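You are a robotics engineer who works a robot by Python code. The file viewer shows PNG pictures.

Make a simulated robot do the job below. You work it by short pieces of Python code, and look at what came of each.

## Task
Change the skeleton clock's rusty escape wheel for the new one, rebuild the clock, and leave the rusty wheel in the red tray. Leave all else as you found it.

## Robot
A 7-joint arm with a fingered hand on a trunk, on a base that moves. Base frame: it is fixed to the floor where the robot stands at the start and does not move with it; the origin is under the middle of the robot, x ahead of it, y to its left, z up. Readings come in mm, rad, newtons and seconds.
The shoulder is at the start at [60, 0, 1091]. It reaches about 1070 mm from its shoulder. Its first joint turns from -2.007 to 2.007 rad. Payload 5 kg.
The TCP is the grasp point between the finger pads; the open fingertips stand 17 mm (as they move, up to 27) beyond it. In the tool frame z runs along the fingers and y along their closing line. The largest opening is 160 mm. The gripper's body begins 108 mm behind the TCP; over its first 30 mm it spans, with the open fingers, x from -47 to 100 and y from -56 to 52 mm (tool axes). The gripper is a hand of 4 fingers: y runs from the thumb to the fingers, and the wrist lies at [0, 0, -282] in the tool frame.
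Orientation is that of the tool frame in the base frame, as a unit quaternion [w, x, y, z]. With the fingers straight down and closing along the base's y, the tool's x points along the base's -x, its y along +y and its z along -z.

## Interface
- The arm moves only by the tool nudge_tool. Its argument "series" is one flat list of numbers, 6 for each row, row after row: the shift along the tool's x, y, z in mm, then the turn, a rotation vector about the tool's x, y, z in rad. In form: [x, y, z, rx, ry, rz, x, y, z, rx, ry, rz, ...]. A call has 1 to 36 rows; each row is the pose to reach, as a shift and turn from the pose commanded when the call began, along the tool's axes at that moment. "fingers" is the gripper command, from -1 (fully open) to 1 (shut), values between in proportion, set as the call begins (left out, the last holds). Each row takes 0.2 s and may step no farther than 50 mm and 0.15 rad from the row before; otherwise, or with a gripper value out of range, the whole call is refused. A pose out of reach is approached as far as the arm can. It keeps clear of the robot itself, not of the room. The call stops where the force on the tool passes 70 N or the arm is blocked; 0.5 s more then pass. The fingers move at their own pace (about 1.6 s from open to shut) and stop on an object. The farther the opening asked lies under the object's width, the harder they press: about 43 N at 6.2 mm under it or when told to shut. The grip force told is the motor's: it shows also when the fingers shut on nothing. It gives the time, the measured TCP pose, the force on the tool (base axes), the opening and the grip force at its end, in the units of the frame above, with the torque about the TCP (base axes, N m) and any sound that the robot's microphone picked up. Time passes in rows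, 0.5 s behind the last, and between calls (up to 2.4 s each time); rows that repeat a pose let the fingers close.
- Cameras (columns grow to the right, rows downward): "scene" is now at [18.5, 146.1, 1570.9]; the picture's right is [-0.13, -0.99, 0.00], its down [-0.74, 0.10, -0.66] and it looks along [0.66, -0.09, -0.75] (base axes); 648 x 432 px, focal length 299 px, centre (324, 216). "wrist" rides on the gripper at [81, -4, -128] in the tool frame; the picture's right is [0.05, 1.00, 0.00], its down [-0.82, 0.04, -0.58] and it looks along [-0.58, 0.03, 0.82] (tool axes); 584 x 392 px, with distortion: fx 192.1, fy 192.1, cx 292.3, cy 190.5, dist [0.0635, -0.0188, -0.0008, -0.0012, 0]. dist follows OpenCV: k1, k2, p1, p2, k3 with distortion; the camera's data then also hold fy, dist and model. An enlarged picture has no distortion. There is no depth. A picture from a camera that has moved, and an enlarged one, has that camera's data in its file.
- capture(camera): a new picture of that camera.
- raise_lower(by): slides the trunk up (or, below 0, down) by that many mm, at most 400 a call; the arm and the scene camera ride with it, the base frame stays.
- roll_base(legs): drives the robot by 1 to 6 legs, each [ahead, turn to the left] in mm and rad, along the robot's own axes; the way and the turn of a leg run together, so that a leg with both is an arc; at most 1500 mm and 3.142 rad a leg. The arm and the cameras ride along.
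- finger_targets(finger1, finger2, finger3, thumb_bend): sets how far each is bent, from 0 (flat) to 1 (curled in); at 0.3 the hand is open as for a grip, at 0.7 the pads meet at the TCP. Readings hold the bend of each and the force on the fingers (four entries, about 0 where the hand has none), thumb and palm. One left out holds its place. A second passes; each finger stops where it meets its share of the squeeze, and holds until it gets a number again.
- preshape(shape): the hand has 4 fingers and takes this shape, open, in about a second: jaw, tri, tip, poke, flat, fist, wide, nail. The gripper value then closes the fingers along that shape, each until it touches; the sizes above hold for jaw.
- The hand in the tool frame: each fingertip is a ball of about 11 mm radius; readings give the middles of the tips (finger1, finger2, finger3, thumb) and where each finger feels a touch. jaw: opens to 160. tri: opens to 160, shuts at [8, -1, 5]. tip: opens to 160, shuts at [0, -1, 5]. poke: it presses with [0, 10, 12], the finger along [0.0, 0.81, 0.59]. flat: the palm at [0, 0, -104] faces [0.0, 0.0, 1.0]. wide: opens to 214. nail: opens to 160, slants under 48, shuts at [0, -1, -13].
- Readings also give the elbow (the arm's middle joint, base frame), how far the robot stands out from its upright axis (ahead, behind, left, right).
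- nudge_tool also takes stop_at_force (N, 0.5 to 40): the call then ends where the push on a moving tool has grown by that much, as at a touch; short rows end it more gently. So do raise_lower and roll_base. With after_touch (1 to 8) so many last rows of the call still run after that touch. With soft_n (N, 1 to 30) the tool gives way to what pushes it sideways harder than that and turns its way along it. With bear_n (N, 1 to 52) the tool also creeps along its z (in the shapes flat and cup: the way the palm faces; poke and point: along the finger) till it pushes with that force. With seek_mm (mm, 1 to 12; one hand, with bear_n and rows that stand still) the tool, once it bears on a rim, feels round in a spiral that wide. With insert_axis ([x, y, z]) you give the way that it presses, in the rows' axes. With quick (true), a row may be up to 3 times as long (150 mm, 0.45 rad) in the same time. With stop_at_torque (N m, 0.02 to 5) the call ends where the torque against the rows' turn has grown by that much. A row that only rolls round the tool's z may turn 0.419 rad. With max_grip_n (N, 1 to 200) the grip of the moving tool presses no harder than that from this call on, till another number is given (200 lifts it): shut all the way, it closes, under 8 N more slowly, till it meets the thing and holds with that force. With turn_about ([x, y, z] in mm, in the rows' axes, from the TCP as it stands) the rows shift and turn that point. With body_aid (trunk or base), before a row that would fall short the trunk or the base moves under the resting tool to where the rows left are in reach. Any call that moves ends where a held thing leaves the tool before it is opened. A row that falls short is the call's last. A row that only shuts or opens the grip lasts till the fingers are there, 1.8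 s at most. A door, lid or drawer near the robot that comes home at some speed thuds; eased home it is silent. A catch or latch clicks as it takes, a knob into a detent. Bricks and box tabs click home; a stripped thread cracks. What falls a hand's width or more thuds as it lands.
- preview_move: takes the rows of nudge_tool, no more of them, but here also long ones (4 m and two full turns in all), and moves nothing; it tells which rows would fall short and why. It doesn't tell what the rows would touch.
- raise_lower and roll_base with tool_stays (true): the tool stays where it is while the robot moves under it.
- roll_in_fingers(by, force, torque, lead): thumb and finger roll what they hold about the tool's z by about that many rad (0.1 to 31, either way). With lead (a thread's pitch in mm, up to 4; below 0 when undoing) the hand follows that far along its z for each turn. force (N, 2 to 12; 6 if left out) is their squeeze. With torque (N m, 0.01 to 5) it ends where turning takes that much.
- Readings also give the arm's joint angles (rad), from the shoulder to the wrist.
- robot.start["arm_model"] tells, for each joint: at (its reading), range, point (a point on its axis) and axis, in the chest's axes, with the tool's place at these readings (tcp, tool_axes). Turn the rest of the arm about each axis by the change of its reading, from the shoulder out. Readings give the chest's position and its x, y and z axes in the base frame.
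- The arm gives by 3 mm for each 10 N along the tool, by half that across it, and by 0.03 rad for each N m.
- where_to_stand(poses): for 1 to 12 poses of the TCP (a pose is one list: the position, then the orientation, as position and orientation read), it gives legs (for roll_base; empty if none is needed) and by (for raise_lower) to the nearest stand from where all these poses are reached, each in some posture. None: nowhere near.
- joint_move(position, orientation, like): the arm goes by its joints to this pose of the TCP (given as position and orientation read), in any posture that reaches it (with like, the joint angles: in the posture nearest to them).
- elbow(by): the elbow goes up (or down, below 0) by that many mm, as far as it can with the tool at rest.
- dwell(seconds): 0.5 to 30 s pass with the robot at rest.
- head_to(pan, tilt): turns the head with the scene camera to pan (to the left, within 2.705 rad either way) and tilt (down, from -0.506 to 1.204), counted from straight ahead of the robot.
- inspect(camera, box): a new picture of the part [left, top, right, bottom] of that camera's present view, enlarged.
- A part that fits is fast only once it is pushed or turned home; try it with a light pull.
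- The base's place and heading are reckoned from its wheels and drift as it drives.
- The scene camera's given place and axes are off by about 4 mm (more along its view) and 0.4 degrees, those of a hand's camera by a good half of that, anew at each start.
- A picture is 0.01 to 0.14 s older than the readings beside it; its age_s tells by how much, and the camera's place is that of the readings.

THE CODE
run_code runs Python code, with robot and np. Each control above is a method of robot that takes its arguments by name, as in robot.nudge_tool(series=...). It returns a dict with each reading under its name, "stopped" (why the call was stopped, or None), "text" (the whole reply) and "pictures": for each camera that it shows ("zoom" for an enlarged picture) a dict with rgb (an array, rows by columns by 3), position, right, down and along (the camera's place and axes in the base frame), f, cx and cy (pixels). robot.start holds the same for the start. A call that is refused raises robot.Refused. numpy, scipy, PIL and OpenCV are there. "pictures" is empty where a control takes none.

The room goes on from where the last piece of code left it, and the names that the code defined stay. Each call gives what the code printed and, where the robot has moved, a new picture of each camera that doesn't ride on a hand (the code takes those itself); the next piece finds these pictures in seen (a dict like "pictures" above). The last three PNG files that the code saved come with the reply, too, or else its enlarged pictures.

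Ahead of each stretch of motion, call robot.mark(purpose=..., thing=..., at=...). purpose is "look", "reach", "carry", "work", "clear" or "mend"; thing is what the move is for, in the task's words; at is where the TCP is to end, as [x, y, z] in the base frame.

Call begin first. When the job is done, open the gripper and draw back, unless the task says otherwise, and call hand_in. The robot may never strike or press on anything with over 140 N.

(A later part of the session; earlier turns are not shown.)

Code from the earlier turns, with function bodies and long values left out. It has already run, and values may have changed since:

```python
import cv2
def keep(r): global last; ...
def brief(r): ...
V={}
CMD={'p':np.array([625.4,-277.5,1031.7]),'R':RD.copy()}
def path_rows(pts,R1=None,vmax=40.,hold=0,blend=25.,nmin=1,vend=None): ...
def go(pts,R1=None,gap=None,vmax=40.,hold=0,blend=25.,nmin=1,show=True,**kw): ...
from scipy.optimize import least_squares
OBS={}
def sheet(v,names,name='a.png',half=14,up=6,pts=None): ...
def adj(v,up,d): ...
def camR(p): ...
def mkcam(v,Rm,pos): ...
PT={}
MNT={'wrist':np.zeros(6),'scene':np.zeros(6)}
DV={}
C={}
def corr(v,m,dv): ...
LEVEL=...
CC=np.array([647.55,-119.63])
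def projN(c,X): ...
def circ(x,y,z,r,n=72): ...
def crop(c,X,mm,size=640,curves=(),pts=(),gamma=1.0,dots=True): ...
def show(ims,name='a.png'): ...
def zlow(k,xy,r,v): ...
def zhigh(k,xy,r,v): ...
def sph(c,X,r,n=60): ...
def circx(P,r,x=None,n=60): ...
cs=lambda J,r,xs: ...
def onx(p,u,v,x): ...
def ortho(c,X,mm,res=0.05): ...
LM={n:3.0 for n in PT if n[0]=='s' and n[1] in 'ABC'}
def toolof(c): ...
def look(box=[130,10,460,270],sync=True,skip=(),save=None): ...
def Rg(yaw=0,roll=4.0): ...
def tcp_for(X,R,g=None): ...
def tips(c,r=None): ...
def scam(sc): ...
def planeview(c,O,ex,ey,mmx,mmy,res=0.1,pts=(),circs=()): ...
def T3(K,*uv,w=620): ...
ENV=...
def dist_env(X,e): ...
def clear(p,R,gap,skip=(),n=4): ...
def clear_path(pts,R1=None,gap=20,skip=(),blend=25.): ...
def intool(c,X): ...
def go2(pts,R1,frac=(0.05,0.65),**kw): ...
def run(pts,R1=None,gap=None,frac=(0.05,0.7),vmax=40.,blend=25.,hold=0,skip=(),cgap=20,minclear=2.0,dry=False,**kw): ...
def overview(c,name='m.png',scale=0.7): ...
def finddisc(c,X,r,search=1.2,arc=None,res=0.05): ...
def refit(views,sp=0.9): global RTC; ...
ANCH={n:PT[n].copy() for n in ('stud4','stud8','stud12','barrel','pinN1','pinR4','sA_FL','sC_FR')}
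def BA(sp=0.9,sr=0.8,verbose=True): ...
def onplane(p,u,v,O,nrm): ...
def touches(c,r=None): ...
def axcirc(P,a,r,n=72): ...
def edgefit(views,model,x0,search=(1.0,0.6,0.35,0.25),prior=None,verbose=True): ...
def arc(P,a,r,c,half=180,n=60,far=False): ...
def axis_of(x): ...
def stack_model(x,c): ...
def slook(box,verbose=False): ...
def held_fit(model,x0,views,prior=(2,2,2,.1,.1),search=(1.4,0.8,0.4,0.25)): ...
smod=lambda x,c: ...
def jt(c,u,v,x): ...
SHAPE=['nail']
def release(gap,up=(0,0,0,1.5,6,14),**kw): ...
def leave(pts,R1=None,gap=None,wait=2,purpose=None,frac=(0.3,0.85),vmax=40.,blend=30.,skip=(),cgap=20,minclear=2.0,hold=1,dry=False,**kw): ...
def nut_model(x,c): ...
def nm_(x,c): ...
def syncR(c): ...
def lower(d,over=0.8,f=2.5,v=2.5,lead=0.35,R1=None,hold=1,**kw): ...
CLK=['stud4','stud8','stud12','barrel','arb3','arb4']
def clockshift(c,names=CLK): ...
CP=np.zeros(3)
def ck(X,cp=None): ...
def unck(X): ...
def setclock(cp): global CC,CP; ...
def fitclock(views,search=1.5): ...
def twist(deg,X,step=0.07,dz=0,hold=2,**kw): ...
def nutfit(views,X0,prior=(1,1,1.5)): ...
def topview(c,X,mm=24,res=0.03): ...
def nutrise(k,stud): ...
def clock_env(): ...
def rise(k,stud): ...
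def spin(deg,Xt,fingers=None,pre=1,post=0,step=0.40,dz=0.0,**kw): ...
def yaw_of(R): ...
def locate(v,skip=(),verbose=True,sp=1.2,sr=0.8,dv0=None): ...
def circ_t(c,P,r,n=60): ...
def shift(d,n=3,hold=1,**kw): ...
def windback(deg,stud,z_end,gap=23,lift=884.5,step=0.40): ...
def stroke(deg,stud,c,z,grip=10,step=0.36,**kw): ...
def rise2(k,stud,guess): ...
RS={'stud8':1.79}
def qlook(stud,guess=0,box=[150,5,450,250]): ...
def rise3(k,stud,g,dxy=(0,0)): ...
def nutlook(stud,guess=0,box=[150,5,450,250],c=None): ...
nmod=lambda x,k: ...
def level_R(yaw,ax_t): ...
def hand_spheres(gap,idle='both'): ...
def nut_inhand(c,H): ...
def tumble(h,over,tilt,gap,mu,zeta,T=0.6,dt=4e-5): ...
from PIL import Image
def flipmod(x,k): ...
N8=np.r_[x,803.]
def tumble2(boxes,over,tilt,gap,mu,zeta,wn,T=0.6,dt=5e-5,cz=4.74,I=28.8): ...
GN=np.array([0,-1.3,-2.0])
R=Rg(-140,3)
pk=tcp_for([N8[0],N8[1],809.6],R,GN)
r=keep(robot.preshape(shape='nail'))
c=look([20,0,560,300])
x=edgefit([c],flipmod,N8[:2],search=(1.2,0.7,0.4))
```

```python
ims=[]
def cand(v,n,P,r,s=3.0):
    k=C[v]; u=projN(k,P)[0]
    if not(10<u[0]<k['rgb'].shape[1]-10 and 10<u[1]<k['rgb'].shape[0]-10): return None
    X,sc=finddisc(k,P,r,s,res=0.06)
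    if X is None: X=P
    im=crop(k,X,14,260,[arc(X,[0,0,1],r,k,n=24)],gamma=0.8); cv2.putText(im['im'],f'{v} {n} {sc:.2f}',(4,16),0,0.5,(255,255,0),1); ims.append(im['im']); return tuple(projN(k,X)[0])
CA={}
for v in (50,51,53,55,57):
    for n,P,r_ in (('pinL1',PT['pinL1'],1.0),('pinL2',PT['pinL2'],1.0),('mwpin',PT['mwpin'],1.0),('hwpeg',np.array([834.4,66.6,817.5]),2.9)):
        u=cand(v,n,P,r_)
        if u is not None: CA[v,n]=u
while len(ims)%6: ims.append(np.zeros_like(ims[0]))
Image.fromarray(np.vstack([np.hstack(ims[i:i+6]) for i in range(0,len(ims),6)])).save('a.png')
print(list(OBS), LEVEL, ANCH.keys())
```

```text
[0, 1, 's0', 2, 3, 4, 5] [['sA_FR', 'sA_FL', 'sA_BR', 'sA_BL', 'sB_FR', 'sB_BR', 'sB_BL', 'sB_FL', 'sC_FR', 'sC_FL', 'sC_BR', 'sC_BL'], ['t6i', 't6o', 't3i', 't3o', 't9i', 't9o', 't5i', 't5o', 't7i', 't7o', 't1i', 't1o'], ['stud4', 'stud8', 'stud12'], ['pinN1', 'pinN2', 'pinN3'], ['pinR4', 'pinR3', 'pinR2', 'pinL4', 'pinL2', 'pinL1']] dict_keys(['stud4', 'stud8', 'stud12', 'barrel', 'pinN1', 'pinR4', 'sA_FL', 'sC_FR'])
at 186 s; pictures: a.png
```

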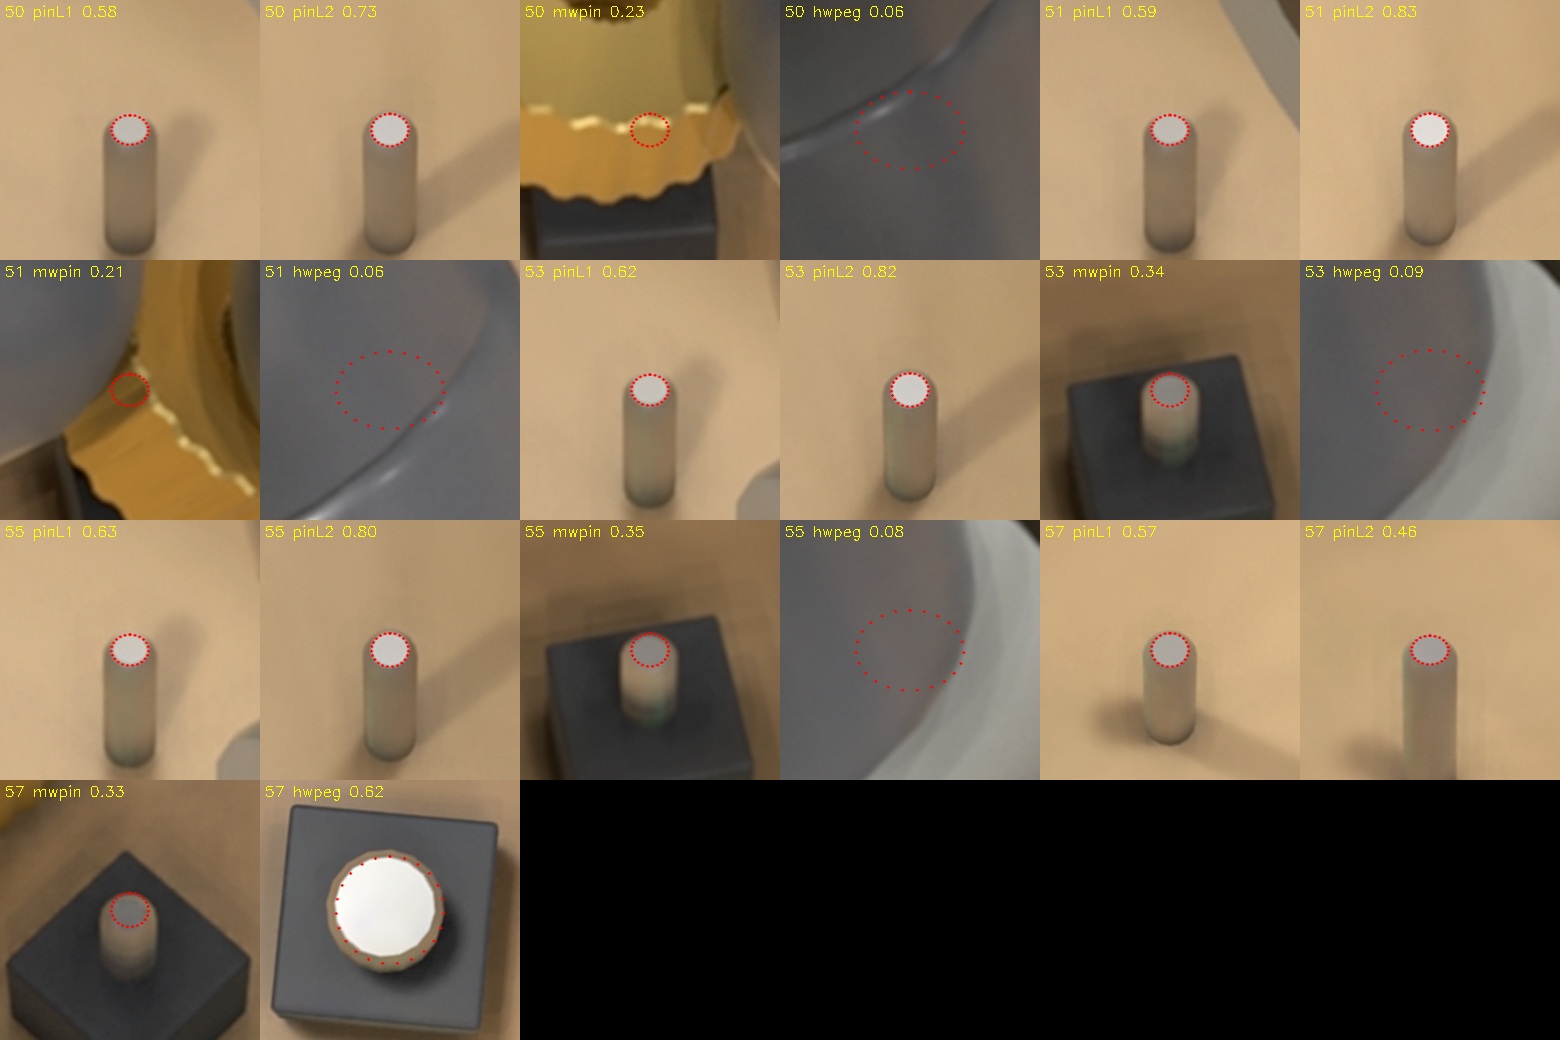

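```python
def LBA(views,free,extra={},zp={},sp=1.2,sr=0.8,pf=0.08):
    O={v:{n:u for n,u in V[v].get('obs',{}).items() if n not in CLK and n in PT} for v in views}
    for (v,n),u in extra.items(): O[v][n]=u
    names=sorted({n for v in views for n in O[v]}); ix={n:i for i,n in enumerate(names)}; nv=len(views)
    P0=np.array([PT[n] for n in names]); sg=np.array([[3.]*3 if n in free else [pf]*3 for n in names])
    for n,(z,s) in zp.items():
        if n in ix: P0[ix[n],2]=z; sg[ix[n],2]=s
    def res(x,det=False):
        P=x[6*nv:].reshape(-1,3); out=[]; D={}
        for i,v in enumerate(views):
            dv=x[6*i:6*i+6]; Rm,pos=corr(v,MNT[V[v]['cam']],dv); ns=list(O[v]); Xc=(P[[ix[n] for n in ns]]-pos)@Rm
            e=np.c_[V[v]['cx']+V[v]['f']*Xc[:,0]/Xc[:,2],V[v]['cy']+V[v]['f']*Xc[:,1]/Xc[:,2]]-np.array([O[v][n] for n in ns]); D[v]=dict(zip(ns,np.linalg.norm(e,axis=1).round(1).tolist()))
            out+=[e.ravel()/0.6,dv[:3]/sp,dv[3:]/sr]
        out.append(((P-P0)/sg).ravel())
        return D if det else np.concatenate(out)
    s=least_squares(res,np.r_[np.ravel([DV[v] for v in views]),P0.ravel()],loss='soft_l1',f_scale=2.0,x_scale='jac',max_nfev=40); x=s.x
    cov=np.linalg.inv(s.jac.T@s.jac); sd=np.sqrt(np.diag(cov))[6*nv:].reshape(-1,3); P=x[6*nv:].reshape(-1,3); D=res(x,True)
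    for n in names:
        if n in free: print(n,P[ix[n]].round(2),'moved',(P[ix[n]]-PT[n]).round(2),'sd',sd[ix[n]].round(2))
    for i,v in enumerate(views): print(v,x[6*i:6*i+6].round(2),{n:e for n,e in D[v].items() if e>0.9})
    def apply():
        for n in names:
            if n in free: PT[n]=P[ix[n]].copy()
        for i,v in enumerate(views):
            DV[v]=x[6*i:6*i+6]; C[v]=mkcam(v,*corr(v,MNT[V[v]['cam']],DV[v])); C[v]['tp'],C[v]['tR']=toolof(C[v]); C[v]['v']=v; V[v]['obs']={**V[v].get('obs',{}),**O[v]}
    return apply
ex={k:u for k,u in CA.items() if k[1]!='hwpeg' and not(k[1]=='mwpin' and k[0] in (50,51))}
PT['n8']=np.array([770.5,5,813.9]); ex[55,'n8']=tuple(projN(C[55],np.r_[N8[:2],813.9])[0]); ex[57,'n8']=tuple(projN(C[57],np.r_[x,813.9])[0])
ap=LBA([1,2,9,13,15,17,'s16','s18','s20','g2','sg2','s49',50,51,55,57],['pinL1','pinL2','pinL4','mwpin','sC_BR','n8','pinR2','pinR3'],ex and {k:u for k,u in ex.items() if k[0]!=53},{'sC_BR':(803.15,0.05),'n8':(813.9,0.4)})
```

```text
mwpin [777.7   26.71 817.12] moved [0.1  0.01 0.32] sd [0.13 0.12 0.2 ]
n8 [770.65   4.36 812.48] moved [ 0.15 -0.64 -1.42] sd [0.14 0.14 0.21]
pinL1 [782.82 112.81 812.53] moved [ 1.48 -0.15 -1.99] sd [0.13 0.12 0.16]
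pinL2 [727.77 116.03 814.67] moved [-0.04 -0.07  0.15] sd [0.1  0.11 0.13]
pinL4 [607.89 123.06 814.52] moved [0.09 0.13 0.01] sd [0.18 0.16 0.3 ]
pinR2 [722.72  30.06 814.66] moved [-0.08 -0.1   0.14] sd [0.09 0.08 0.12]
pinR3 [664.69  33.44 814.6 ] moved [-0.05 -0.09  0.08] sd [0.09 0.09 0.13]
sC_BR [859.63 -14.2  803.16] moved [ 0.05 -0.06  0.01] sd [0.16 0.11 0.05]
1 [ 0.25 -0.7   0.2   0.32  0.06  0.43] {}
2 [ 0.3   1.97 -0.55 -0.05  0.59  0.31] {}
9 [ 0.98 -0.34  0.17 -1.3  -0.02 -0.92] {}
13 [-0.4  -0.09  0.42  0.11 -0.04 -0.98] {}
15 [ 0.18  0.17  0.61 -0.   -0.27 -0.44] {}
17 [ 0.44  0.66 -0.31  0.09  0.12  0.34] {}
s16 [-0.09  0.1   0.04  0.03  0.    0.04] {}
s18 [-0.15  0.07  0.03  0.02  0.01  0.07] {}
s20 [-0.31  0.1   0.24  0.01 -0.    0.09] {}
g2 [-0.21  1.5   0.65 -0.12 -0.43 -0.13] {}
sg2 [-0.2   0.14  0.14  0.01  0.02  0.07] {}
s49 [-0.23  0.06  0.12  0.05 -0.02  0.  ] {}
50 [-0.13 -0.33  0.14 -0.24 -0.22  0.39] {}
51 [-0.97 -0.33  0.28  0.08  0.23 -1.41] {}
55 [-0.06  0.99 -0.45  0.17  0.27 -0.41] {}
57 [ 0.88  1.62  0.55 -0.04 -0.27  1.  ] {}
at 186 s; pictures: none, as the robot has not moved
```

```python
ap(); del PT['n8']
for v in V:
    V[v].get('obs',{}).pop('n8',None)
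def fm2(x,k):
    a=[0,0,1]; P=lambda z:np.array([x[0],x[1],z]); cu=[arc(P(x[4]),a,x[5],k,80,n=80),arc(P(x[3]),a,x[6],k,100),arc(P(x[2]),a,x[6],k,60)]
    if k['v']==57: cu+=[arc(P(x[4]),a,x[7],k),arc(P(x[4]),a,x[5],k,80,far=True),arc(P(x[3]),a,x[6],k,80,far=True)]
    return cu
x=edgefit([C[55],C[57]],fm2,[770.6,4.5,803,811,813,5.6,8.85,3.0],search=(0.9,0.6,0.4,0.3),prior=[2,2,1,2,2,.5,.3,.5])
show([crop(C[v],np.r_[x[:2],809],28,700,fm2(x,C[v]),gamma=0.8) for v in (55,57)]); print(C[57]['tp'],intool(C[57],np.r_[x[:2],x[3]]))
```

```text
edgefit [770.709   4.454 801.997 810.358 813.245   5.954   8.989   3.066] inliers 408 of 588
[769.78226192   4.32990304 817.60418694] [0.82340544 0.16804778 7.25758733]
at 186 s; pictures: a.png
```

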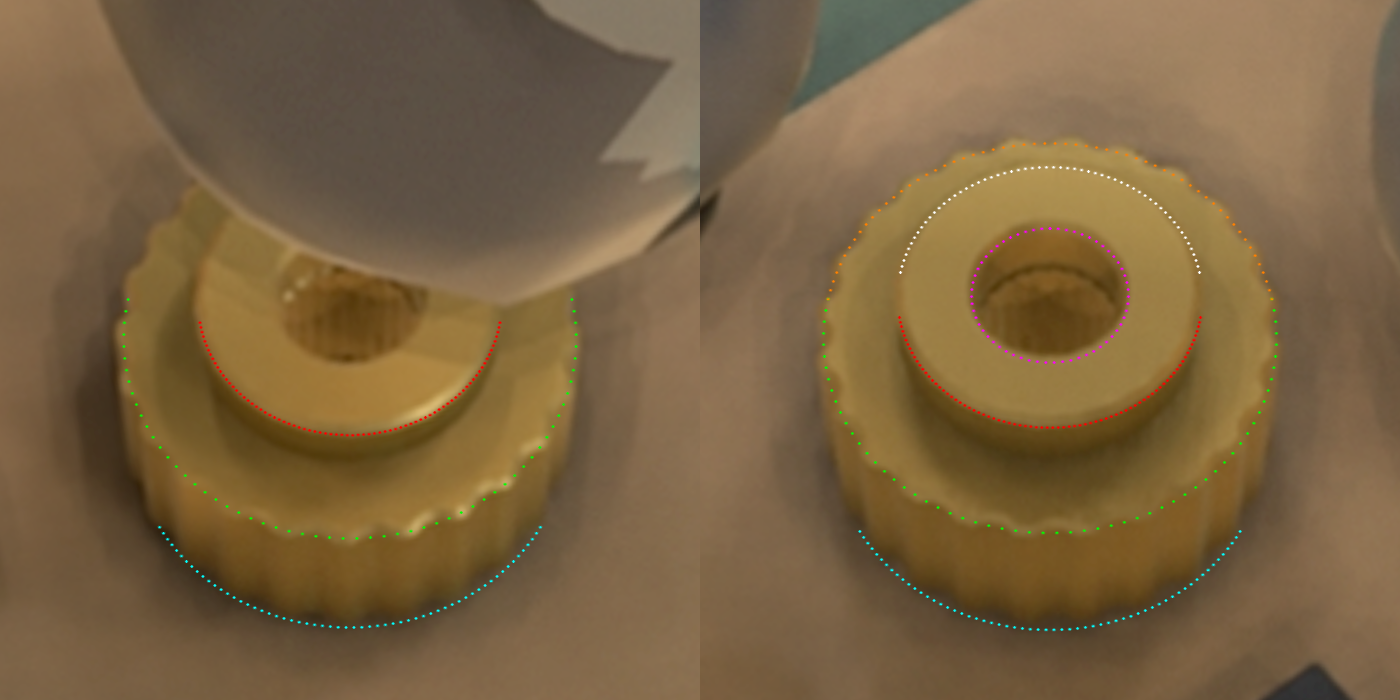

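```python
c=C[57]; CMD['p']=c['tp'].copy(); syncR(c)
N8=np.array([770.7,4.45,802.5])
pk=tcp_for([N8[0],N8[1],808.7],CMD['R'],GN); print(pk-CMD['p'])
lower(pk-CMD['p'],over=0,f=3,v=4,hold=1)
robot.mark(purpose='carry',thing='dial nut (to the peg, to tip it upright)',at=[680.7,-246.4,818.5])
rows=[np.r_[CMD['R'].T@np.array([0,0,z]),0,0,0] for z in (0,0,2,7,14,20,22)]
r=keep(robot.nudge_tool(series=[float(x) for x in np.ravel(rows)],fingers=1,max_grip_n=6)); CMD['p']=CMD['p']+[0,0,22]; brief(r)
c=look([140,20,440,270])
show([crop(c,c['tp']+[0,0,0],50,800,gamma=0.8)])
```

```text
[  1.8059244   -0.9498404  -10.84231983]
stopped: None | t=187.4 position=[772.0, 2.5, 808.3] orientation=[0.024, 0.939, 0.343, 0.007] force=[-0.1, 0.9, -0.2] wrist_torque=[-0.01, -0.02, -0.01] finger_gap=19.1 grasp_force=0.0 finger forces=[0.0, 0.1, 0.1, 0.0, 0.1, 0.1] fingertips=[[30.1, 124.5, -14.9], [-0.1, 20.2, -12.4], [-30.3, 124.9, -15.3], [0.5, -23.0, -14.1]]
   > joints allow a turn about the tool's z of: [3.665, -4.363]
stopped: None | t=189.8 position=[770.9, 1.3, 830.2] orientation=[0.023, 0.939, 0.343, 0.008] force=[-0.1, 0.4, -0.2] wrist_torque=[0.04, -0.02, 0.03] finger_gap=9.3 grasp_force=6.4 finger forces=[0.1, 4.6, 0.0, 0.0, 4.5, 0.1] fingertips=[[30.5, 99.9, 3.6], [-0.2, 15.5, -11.8], [-29.9, 98.4, 3.3], [0.2, -17.6, -13.5]]
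   > touch: [-, [2.3, 7.8, -3.7], -, [-2.6, -10.3, -0.9]]
   > joints allow a turn about the tool's z of: [3.84, -4.363]
view 58 dv [ 0.6   2.06 -0.14  0.31  0.1   0.02] {'sC_BR': 0.2, 'pinL1': 0.2, 'mwpin': 0.6}
tool [771.47   2.39 827.47] cmd [771.59   3.38 828.76] rot err mrad [-2.  -1.2  0.3]
at 190 s; pictures: scene, a.png
```

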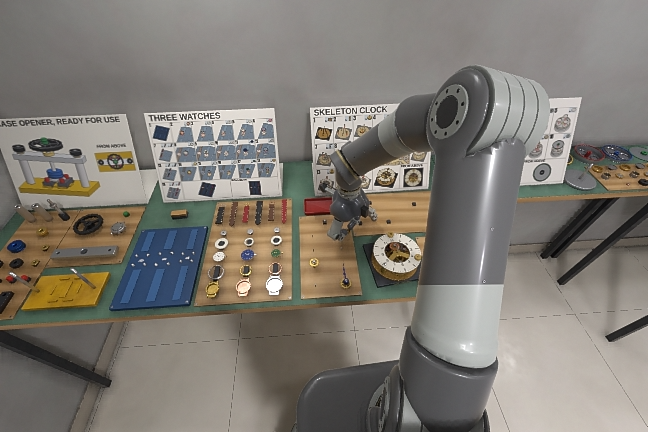

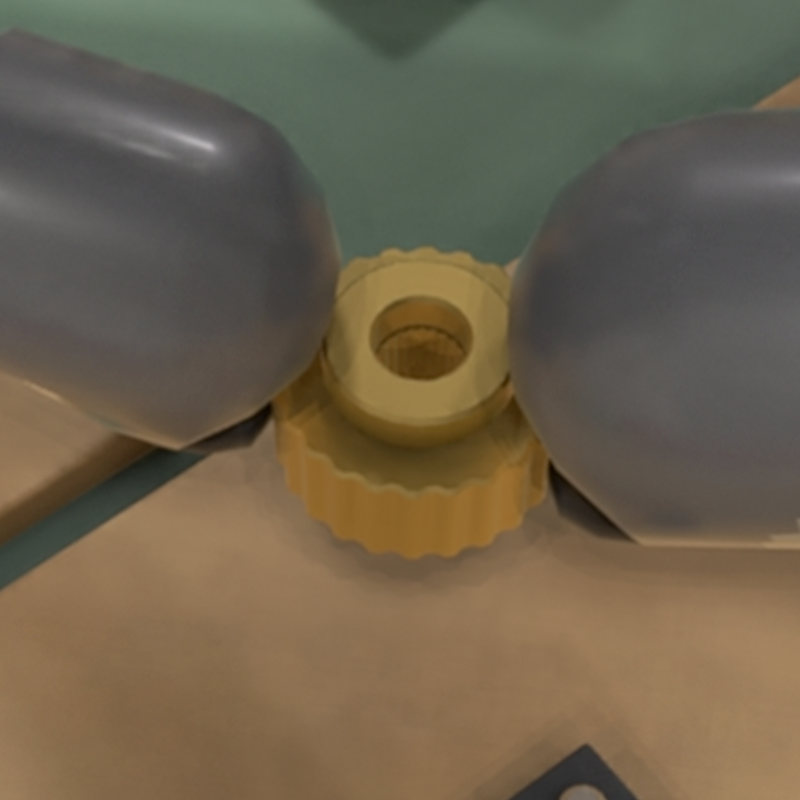

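```python
def fmod(x,k):
    P=np.array(x[:3]); a=axis_of(x)
    return [arc(P,a,3.05,k),arc(P,a,5.9,k,55),arc(P,a,5.9,k,55,far=True),arc(P-a*3,a,8.95,k,55),arc(P-a*3,a,8.95,k,30,far=True,n=30),arc(P-a*10.7,a,8.9,k,50)]
g0=c['tp']+c['tR']@np.array([0,-1.3,-6.7]); X,_=finddisc(c,g0,3.05,2.0)
x=edgefit([c],fmod,np.r_[X,0,0],search=(0.8,0.6,0.4,0.3),prior=(1,1,1,.1,.1)); HF=dict(top=intool(c,x[:3]),ax=c['tR'].T@axis_of(x)); HF['bot']=HF['top']-11*HF['ax']; print(HF)
im0=crop(c,x[:3]-[0,0,4],30,600,fmod(x,c),gamma=0.8)
syncR(c)
R=Rg(-93,3); TB=PT['hourpeg']+np.array([-np.sin(np.radians(3.3)),-np.cos(np.radians(3.3)),0])*6.0
pk=tcp_for(TB,R,HF['bot']); print(pk)
run([[775,-30,872],[752,-190,880],pk+[6,-4,45],pk+[0,0,7]],R,frac=(0.1,0.7),hold=2,cgap=10,blend=45,vmax=45)
c=look([100,0,480,280]); 
g0=c['tp']+c['tR']@HF['top']; X,_=finddisc(c,g0,3.05,2.0); a=c['tR']@HF['ax']
x=edgefit([c],fmod,np.r_[X,a[:2]/a[2]],search=(0.8,0.6,0.4,0.3),prior=(1,1,0.3,.1,.1)); HF=dict(top=intool(c,x[:3]),ax=c['tR'].T@axis_of(x)); HF['bot']=HF['top']-11*HF['ax']; print(HF, x[:3]-11*axis_of(x),TB)
show([im0,crop(c,x[:3]-[0,0,10],45,600,fmod(x,c)+[arc(PT['hourpeg'],[0,0,1],4.5,c)],gamma=0.8)])
```

```text
edgefit [ 7.69967e+02  2.60100e+00  8.33118e+02 -3.40000e-02 -2.90000e-02] inliers 223 of 335
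{'top': array([-1.04791772, -0.85419987, -5.687006  ]), 'ax': array([-0.04994455,  0.04872602, -0.99756269]), 'bot': array([-0.49852771, -1.39018607,  5.28618357])}
[ 680.43098979 -245.64657559  819.12576838]
12 rows; clearance [(('thumb', 'nut12'), 13.1), (('thumb', 'hourblk'), 15.3), (('idle', 'd3'), 16.6), (('finger', 'hourblk'), 17.1)]
stopped: None | t=192.9 position=[678.4, -245.6, 827.2] orientation=[0.019, 0.727, 0.686, 0.019] force=[-0.1, 0.5, 0.4] wrist_torque=[0.0, -0.03, -0.01] finger_gap=9.2 grasp_force=6.1 finger forces=[0.0, 4.5, 0.0, 0.0, 4.5, 0.0] fingertips=[[30.5, 99.9, 3.6], [-0.2, 15.5, -11.8], [-29.9, 98.4, 3.3], [0.2, -17.6, -13.5]]
   > mean force: [-0.06, 0.18, -0.16]
   > touch: [-, [2.0, 8.0, -2.9], -, [-1.4, -10.4, -3.0]]
   > joints allow a turn about the tool's z of: [5.411, -2.967]
view 59 dv [-0.58  1.31  0.81  0.38 -1.55  2.54] {'sA_BL': 0.7, 'sA_BR': 0.6, 'sA_FL': 1.9, 'sB_FR': 1.2, 'pinN1': 2.0, 'minpeg': 0.4, 'stud4': 0.4}
tool [ 678.96 -245.03  824.96] cmd [ 680.43 -245.65  826.13] rot err mrad [ 2.6 -1.1 -6.5]
edgefit [ 6.77735e+02 -2.45820e+02  8.30866e+02 -2.70000e-02 -6.30000e-02] inliers 228 of 335
{'top': array([-0.84505588, -0.85995286, -5.96528144]), 'ax': array([-0.06206842,  0.02972803, -0.99762907]), 'bot': array([-0.16230329, -1.18696114,  5.0086383 ])} [ 678.03538918 -245.12430345  819.89182875] [ 679.29479891 -246.08624221  813.77407262]
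at 193 s; pictures: scene, a.png
```

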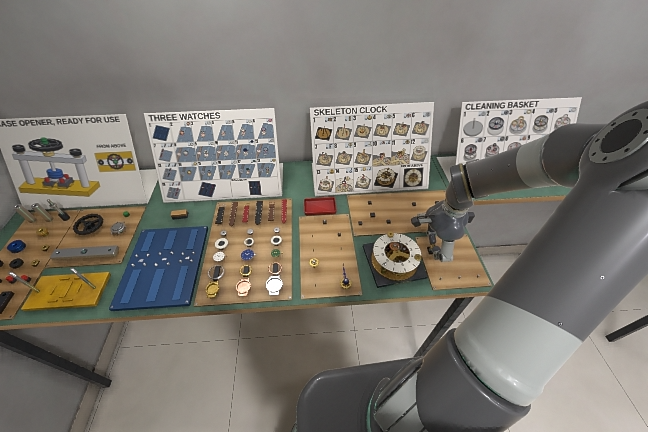

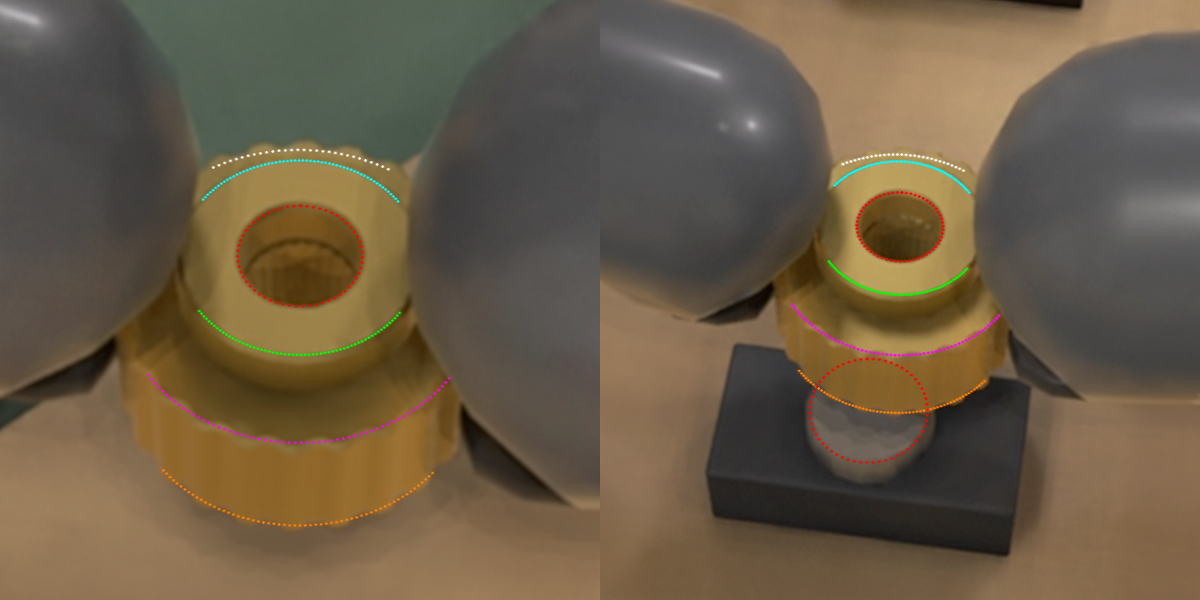

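```python
syncR(c); TB=PT['hourpeg']+np.array([-np.sin(np.radians(3.3)),-np.cos(np.radians(3.3)),0])*6.4
d=TB-(x[:3]-11*axis_of(x)); print(d)
lower(d,over=0.3,f=1.5,v=2.0,hold=1)
c=look([200,60,400,230]); g0=c['tp']+c['tR']@HF['top']; X,_=finddisc(c,g0,3.05,2.0); a=c['tR']@HF['ax']
x=edgefit([c],fmod,np.r_[X,a[:2]/a[2]],search=(0.8,0.6,0.4,0.3),prior=(1,1,0.3,.1,.1)); print(x[:3]-11*axis_of(x),TB)
show([crop(c,x[:3]-[0,0,10],45,600,fmod(x,c)+[arc(PT['hourpeg'],[0,0,1],4.5,c)],gamma=0.8)])
```

```text
[ 1.23638412 -1.36127548 -6.11775613]
stopped: None | t=194.3 position=[680.0, -247.7, 820.0] orientation=[0.019, 0.727, 0.686, 0.019] force=[0.1, 0.3, -0.2] wrist_torque=[0.05, -0.03, 0.02] finger_gap=9.2 grasp_force=6.3 finger forces=[0.0, 4.6, 0.0, 0.0, 4.6, 0.0] fingertips=[[30.5, 99.9, 3.6], [-0.2, 15.5, -11.8], [-29.9, 98.4, 3.3], [0.2, -17.6, -13.5]]
   > touch: [-, [1.8, 7.1, -2.8], -, [-2.4, -9.9, -3.7]]
   > joints allow a turn about the tool's z of: [5.411, -2.967]
view 60 dv [-1.48  1.82  0.09  0.05  0.08 -0.02] {'sA_BL': 0.1, 'minpeg': 0.1}
tool [ 680.64 -247.25  819.17] cmd [ 680.2  -246.39  818.54] rot err mrad [-1.8  0.8 -0.3]
edgefit [ 6.79600e+02 -2.47838e+02  8.25160e+02  2.90000e-02 -2.50000e-02] inliers 218 of 335
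[ 679.28488027 -247.55924695  814.16811161] [ 679.2717733  -246.48557894  813.77407262]
at 194 s; pictures: scene, a.png
```

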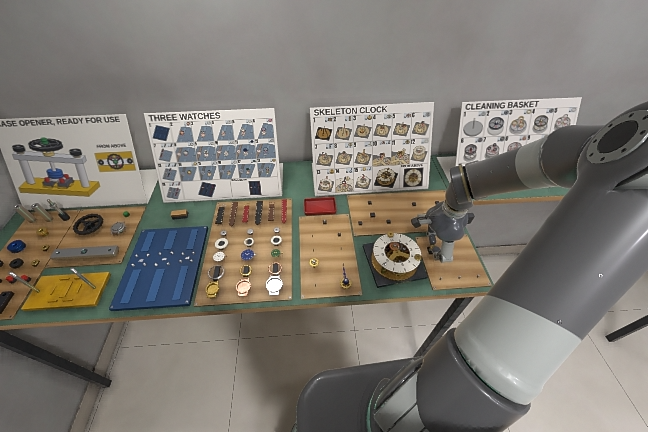

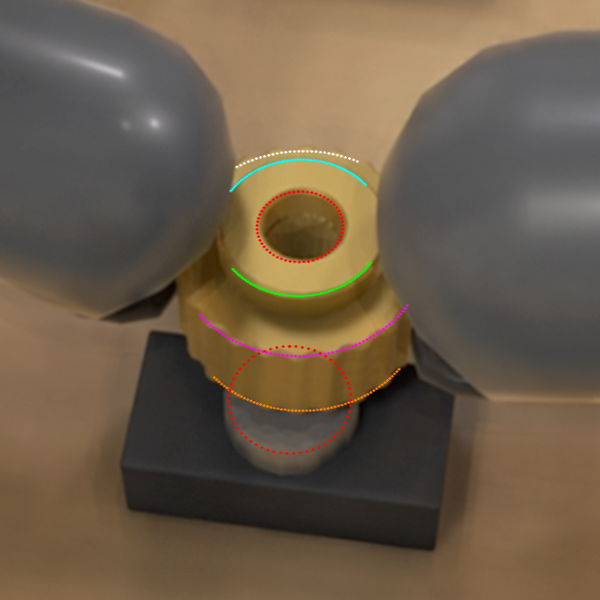

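```python
shift([0,1.0,-0.3],n=2,hold=0); print(last['position'],last['force'])
robot.mark(purpose='clear',thing='dial nut',at=(CMD['p']+[0,0,14]).round(1).tolist())
release(34,up=(0,0,0,3,9,14))
c=look([140,40,440,270])
show([crop(c,[679,-262,808],70,800,gamma=0.8)])
```

```text
[681.0, -247.2, 821.1] [-0.7, 0.1, -0.6]
stopped: None | t=197.6 position=[680.7, -247.6, 834.1] orientation=[0.02, 0.727, 0.686, 0.019] force=[0.3, 0.3, 0.1] wrist_torque=[-0.02, -0.03, 0.01] finger_gap=34.1 grasp_force=0.1 finger forces=[0.1, 0.0, 0.0, 0.0, 0.0, 0.0] fingertips=[[30.6, 124.3, -14.9], [-1.0, 28.1, -11.9], [-30.1, 124.0, -14.4], [0.1, -30.3, -14.0]]
   > joints allow a turn about the tool's z of: [5.411, -2.967]
view 61 dv [-1.2   0.96  0.15  0.95 -0.44  1.33] {'sA_BL': 0.7, 'sA_BR': 0.3, 'sB_FR': 0.8, 'pinN1': 2.2, 'minpeg': 0.4, 'hourpeg': 1.6, 'stud4': 0.4}
tool [ 680.84 -246.19  832.84] cmd [ 680.64 -246.25  832.87] rot err mrad [-1.7 -0.4  0.6]
at 198 s; pictures: scene, a.png
```

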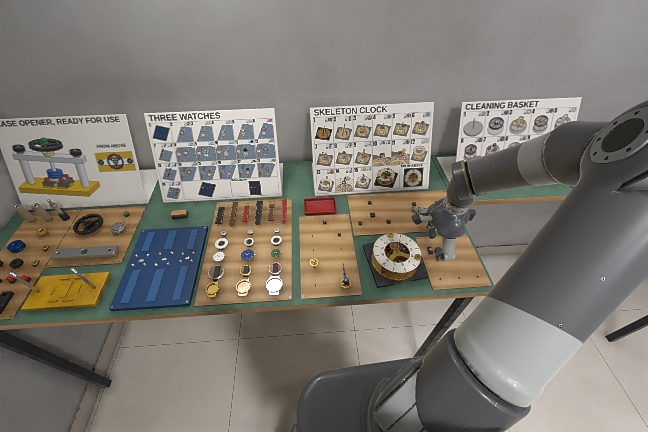

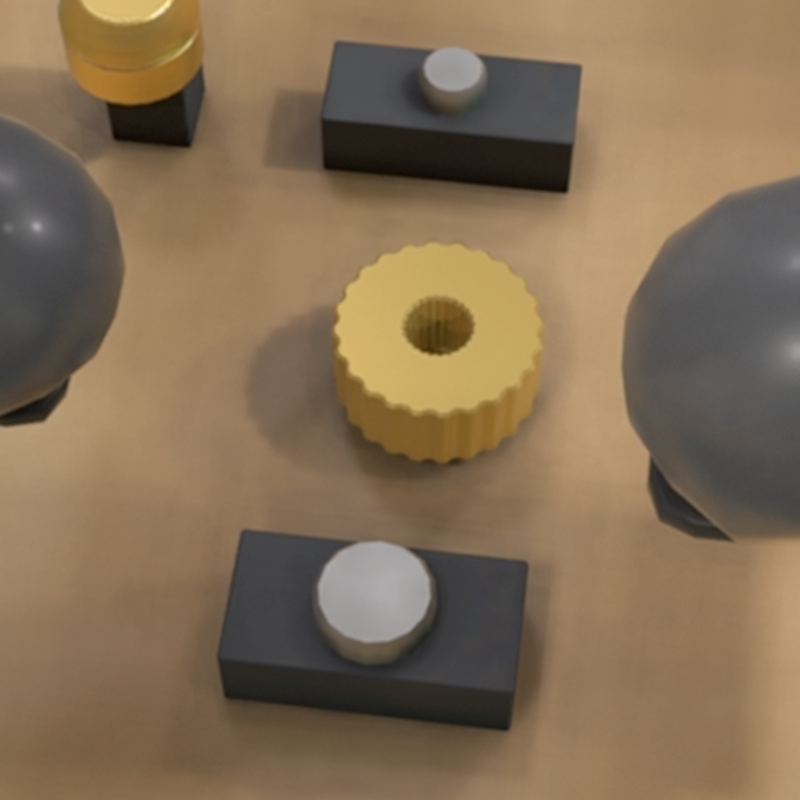

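```python
X,_=finddisc(c,[675,-266,813.5],3.04,4,res=0.07); xn=edgefit([c],nmod,np.r_[X,0,0],prior=(2,2,0.5,.01,.01)); NUTS={'a':xn[:3].copy()}; ENV['nutA']=('cyl',*xn[:2],9.2,802,813.8)
MW0=ck([667.5,-120,860]); L=[]
for v,k in C.items():
    if v not in V or V[v]['cam']!='wrist' or 'tR' not in k: continue
    d=MW0-k['position']
    if d@k['along']<30: continue
    u=projN(k,MW0)[0]
    if 60<u[0]<k['rgb'].shape[1]-60 and 60<u[1]<k['rgb'].shape[0]-60 and V[v]['read']['t']>60: L.append((v,round(V[v]['read']['t']),round(yaw_of(k['tR'])),round(np.linalg.norm(d))))
print(L)
sel=[l[0] for l in L][-12:]
ims=[]
for v in sel:
    im=crop(C[v],MW0,55,390,gamma=0.7)['im']; cv2.putText(im,str(v),(4,18),0,0.6,(255,255,0),2); ims.append(im)
while len(ims)%4: ims.append(np.zeros_like(ims[0]))
Image.fromarray(np.vstack([np.hstack(ims[i:i+4]) for i in range(0,len(ims),4)])).save('a.png')
```

```text
edgefit [ 6.76011e+02 -2.67575e+02  8.11707e+02 -1.00000e-03  4.00000e-03] inliers 173 of 215
[(28, 92, 133, 136), ('g2', 92, 133, 136), (29, 99, -66, 211), (30, 101, -66, 195), (31, 105, 14, 184), (32, 112, 100, 190), (33, 114, 100, 154), (34, 115, 100, 154), (35, 120, 40, 187), (36, 121, 40, 189), ('g3', 121, 40, 188), (37, 126, 100, 154), (38, 131, 40, 187), (39, 136, 100, 154), (40, 140, 40, 186), (41, 146, 100, 153), (42, 151, 40, 188), ('g4', 151, 40, 188), (43, 152, 40, 186), (44, 157, 100, 154), (45, 162, 41, 184), (46, 167, 100, 155), (47, 171, 40, 186), (48, 172, 40, 202)]
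at 198 s; pictures: a.png
```

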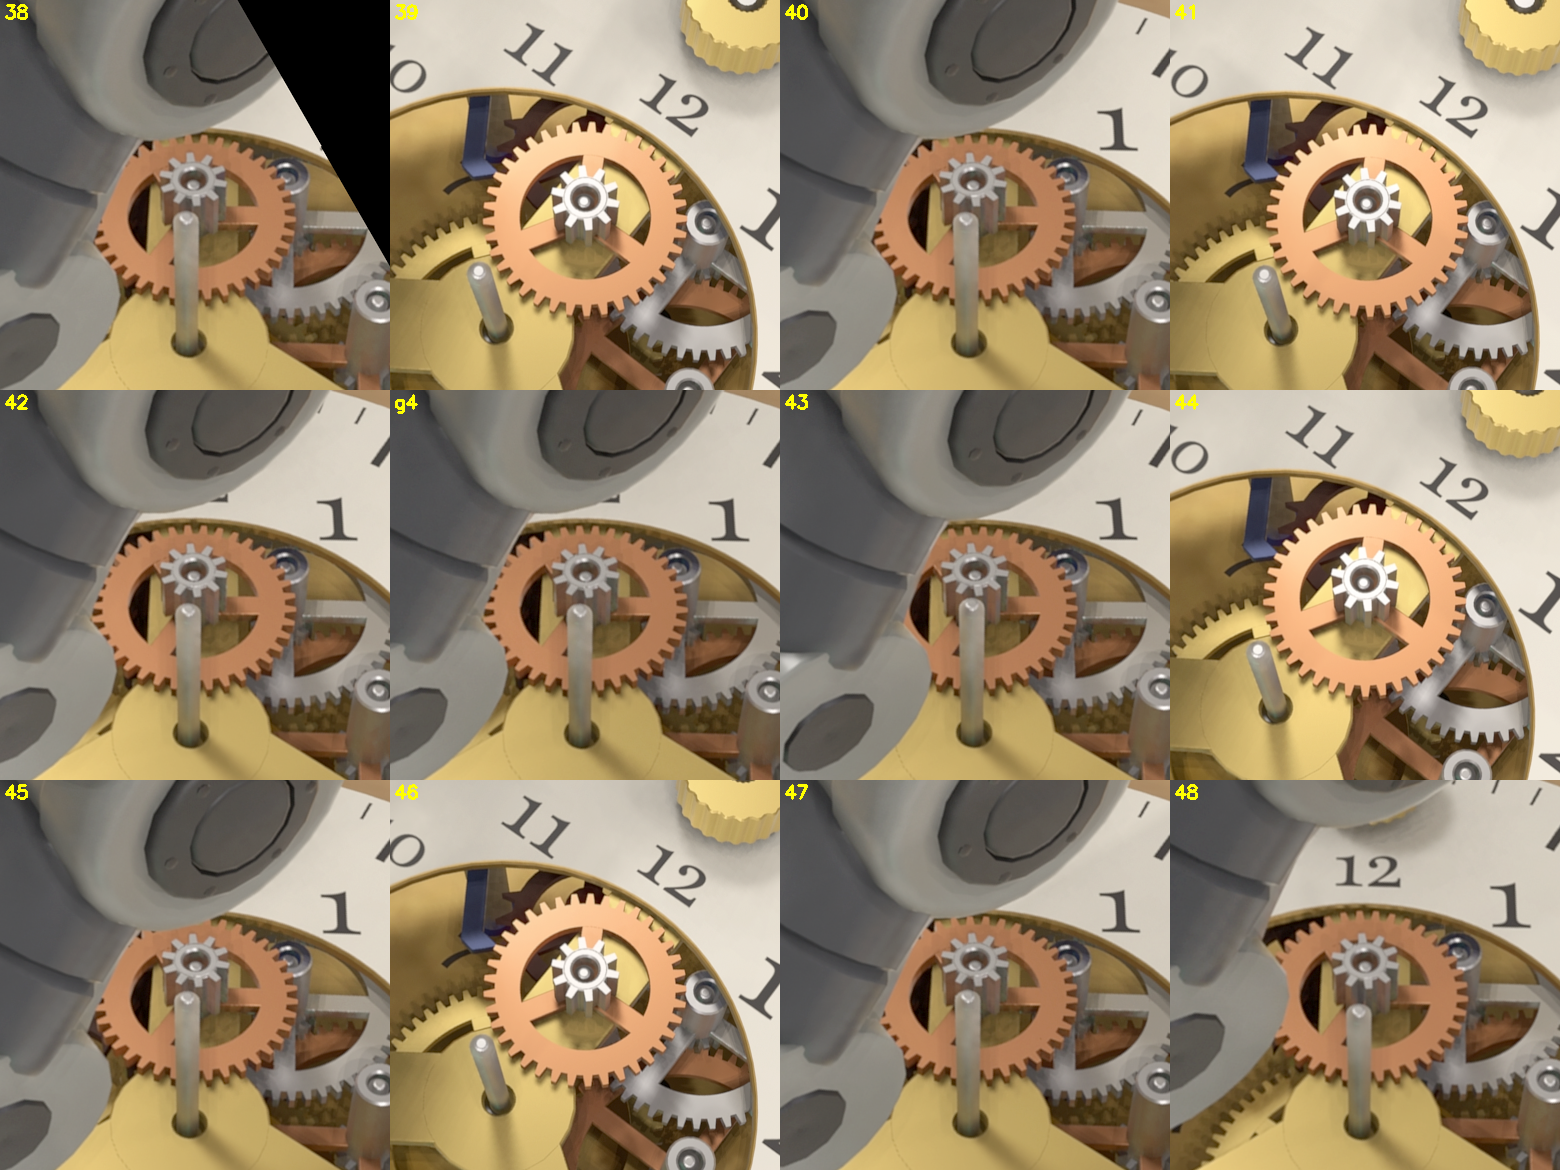

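```python
def mwm(x,k):
    a=[0,0,1]; P=lambda z:np.array([x[0],x[1],z])
    return [arc(P(x[2]),a,x[3],k,60),arc(P(x[2]),a,x[3],k,100,far=True),arc(P(x[4]),a,x[5],k),arc(P(x[2]),a,14.4,k,180,n=2)[:1]]
vs=[C[46],C[48]]
x=edgefit(vs,lambda x,k:mwm(x,k)[:3],[MW0[0],MW0[1],858.3,9.6,865.3,1.9],search=(1.0,0.7,0.4,0.3),prior=[2,2,2,1,2,.5])
show([crop(k,np.r_[x[:2],860],40,780,mwm(x,k)[:3]+[arc(np.r_[x[:2],x[2]],[0,0,1],14.4,k,n=120),arc(np.r_[x[:2],x[4]],[0,0,1],4.6,k)],gamma=0.8) for k in vs]); print(unck(x[:3]),CC)
```

```text
edgefit [ 676.449 -118.59   855.519    9.422  863.593    2.069] inliers 248 of 366
[ 667.26804368 -120.22120403  855.51904695] [ 656.74776159 -119.58650168]
at 198 s; pictures: a.png
```

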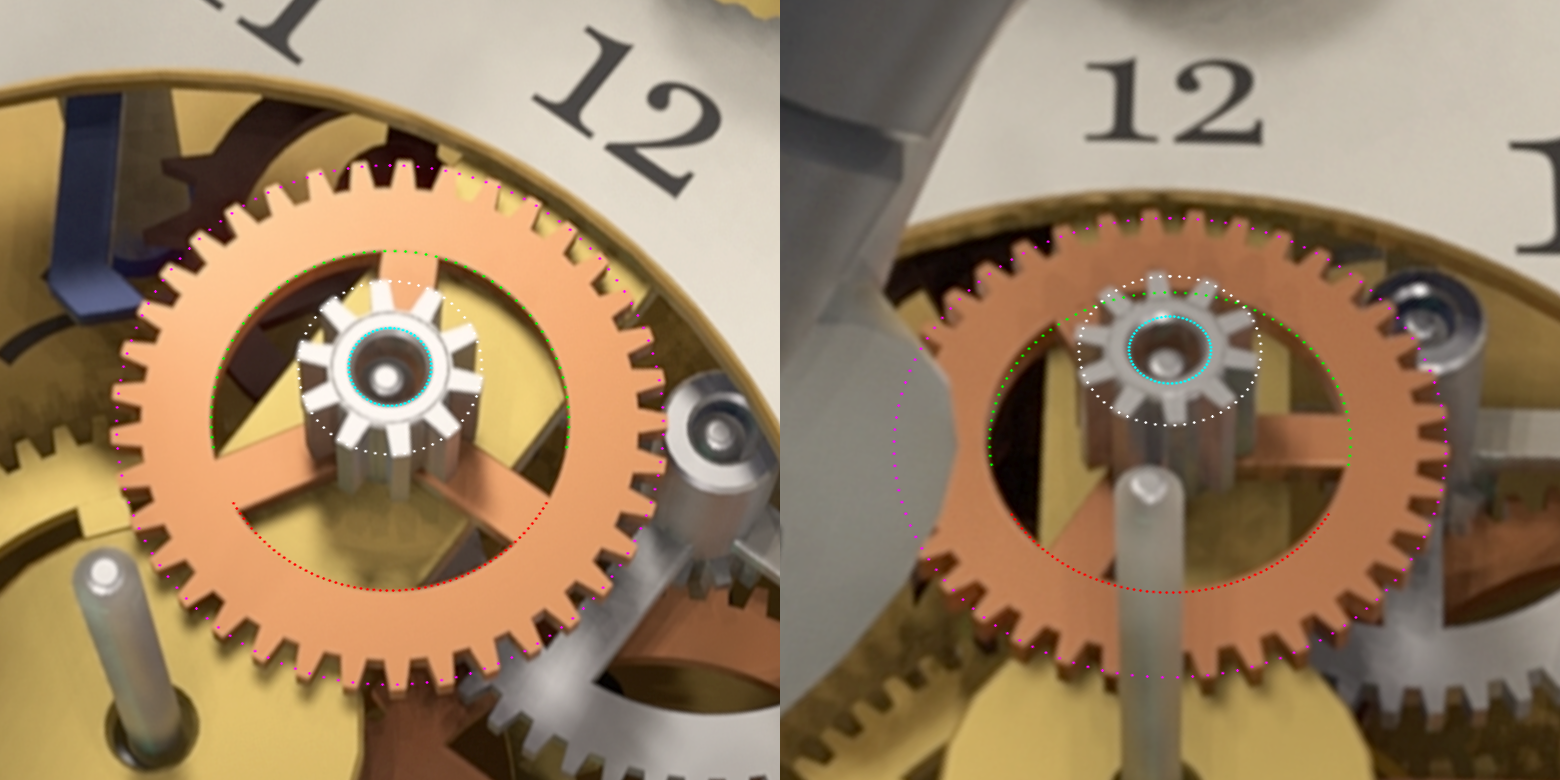

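```python
ENV['mw']=('cyl',*ck([667.4,-120.1,0])[:2],4.8,850,863.8)
S4=PT['stud4']; Xt=np.array([0,-1.3,0])
R=Rg(-260,0); pk=np.r_[S4[:2],876.0]-R@Xt
robot.mark(purpose='reach',thing="dial nut at 4 o'clock",at=pk.round(1).tolist())
syncR(c)
run([[676,-244,878]],Rg(-110,0),gap=None,frac=(0.3,1.0),cgap=34)
r=keep(robot.preshape(shape='jaw')); SHAPE[0]='jaw'
run([[668,-232,905],pk+[4,-6,30],pk+[0,0,9]],R,gap=24,frac=(0.02,0.9),hold=1,cgap=24,blend=20)
RS['stud4']=0.0
c=look([130,5,460,260],skip=['stud8'] if False else ()); fitclock([locate(c['v'],skip=CLK)])
c,Xt_,rs,im=nutlook('stud4',0); show([im,crop(c,np.r_[S4[:2],866],60,360,gamma=0.8)])
```

```text
4 rows; clearance [(('idle', 'd3'), 22.1), (('thumb', 'hourblk'), 27.2), (('thumb', 'base'), 28.6), (('thumb', 'nutA'), 28.8)]
stopped: None | t=198.9 position=[676.1, -244.7, 880.9] orientation=[-0.001, 0.818, 0.575, 0.001] force=[-0.1, -0.3, -0.2] wrist_torque=[0.03, 0.0, -0.02] finger_gap=34.1 grasp_force=0.1 finger forces=[0.0, 0.1, 0.1, 0.1, 0.0, 0.1] fingertips=[[30.6, 124.3, -14.9], [-1.0, 28.1, -11.9], [-29.7, 124.2, -15.4], [0.1, -30.3, -14.0]]
   > joints allow a turn about the tool's z of: [5.411, -3.142]
27 rows; clearance [(('thumb', 'nut4'), 6.4), (('finger', 'nut4'), 6.8), (('thumb', 'dial'), 9.8), (('finger', 'dial'), 12.3)]
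stopped: None | t=205.5 position=[625.4, -170.8, 887.2] orientation=[0.0, 0.767, -0.642, 0.001] force=[1.3, 0.4, 0.0] wrist_torque=[0.01, -0.02, 0.01] finger_gap=23.7 grasp_force=0.0 finger forces=[0.0, 0.0, 0.0, 0.0, 0.0, 0.1] fingertips=[[30.0, 22.5, 5.7], [0.4, 22.2, 5.4], [-30.8, 22.2, 6.2], [0.7, -25.3, 4.0]]
   > joints allow a turn about the tool's z of: [0.698, -5.934]
view 62 dv [ 0.69  1.94 -0.55  0.17 -0.7   0.63] {'sA_BL': 0.5, 'sA_FL': 0.4, 'pinN1': 0.4, 'hourpeg': 1.8, 'stud4': 0.5, 'barrel': 0.9}
tool [ 625.38 -168.82  884.29] cmd [ 625.46 -169.54  885.  ] rot err mrad [ 1.1 -2.   3.2]
view 62 dv [ 0.93  1.98 -0.35  0.09  0.12  0.5 ] {'sA_BL': 0.6, 'sA_FL': 0.1, 'pinN1': 0.3, 'hourpeg': 1.0}
clock pose [8.3513 0.968  0.1004] from ['stud4', 'barrel', 'arb3'] rms 0.62
view 63 dv [ 0.97  2.   -0.23 -0.    0.15  0.54] {'sA_BL': 1.2, 'sA_FL': 0.3, 'pinN1': 0.2, 'hourpeg': 0.9, 'stud4': 0.4}
tool [ 625.56 -168.79  884.61] cmd [ 625.38 -168.82  884.29] rot err mrad [ 1.  -1.2  3.1]
  yaw 100.2 stud in tool [ 0.54 -1.26 18.96] off [ 0.03 -0.1 ] RISE 0.05 force [1.3, 0.4, 0.0] ff [0.0, 0.0, 0.0, 0.0, 0.0, 0.1] j7 2.433 None []
at 205 s; pictures: scene, a.png
```

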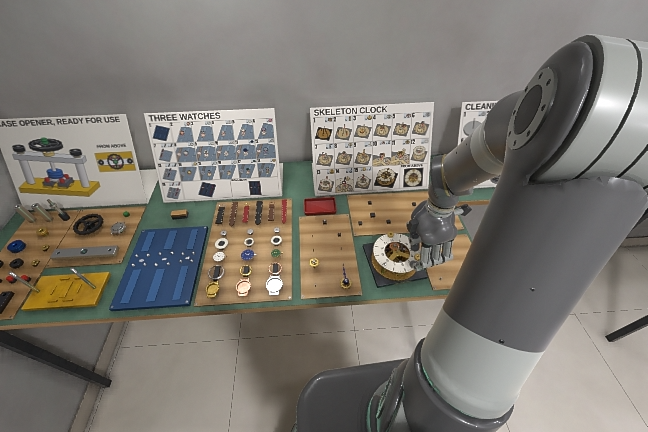

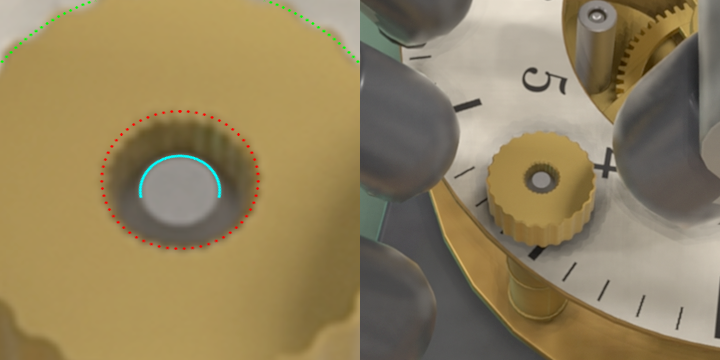

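```python
bad=CP.copy(); setclock(np.array([9.198,0.043,0.0805])); print(CC,{n:PT[n].round(2) for n in CLK})
k=locate(63,skip=CLK)
ims=[]
for n in ('stud4','barrel','arb3'):
    X,s_=finddisc(k,PT[n],LM[n],1.5); print(n,None if X is None else (X-PT[n]).round(2),s_)
    ims.append(crop(k,PT[n],20,400,[arc(PT[n],[0,0,1],LM[n],k)],gamma=0.8))
ims.append(crop(k,np.r_[CC,855],160,400,[arc(np.r_[CC,855.64],[0,0,1],67.75,k,n=120),arc(np.r_[CC,855.64],[0,0,1],35.2,k,n=80)],gamma=0.8))
show(ims)
```

```text
[ 656.748 -119.587] {'stud4': array([ 626.74, -169.32,  865.65]), 'stud8': array([620.25, -74.36, 865.65]), 'stud12': array([ 714.76, -115.61,  865.65]), 'barrel': array([ 626.72, -121.66,  849.52]), 'arb3': array([ 668.15, -145.72,  849.35]), 'arb4': array([ 689.36, -131.43,  849.62])}
view 63 dv [ 0.95  1.97 -0.37  0.12  0.16  0.47] {'sA_BL': 0.7, 'sA_FL': 0.1, 'pinN1': 0.2, 'hourpeg': 1.2}
stud4 [0.15 0.19 0.  ] 0.6020555233343026
barrel [0.21 0.34 0.  ] 0.3730665541185432
arb3 [-1.46  1.21  0.  ] 0.32255651625354564
at 205 s; pictures: a.png
```

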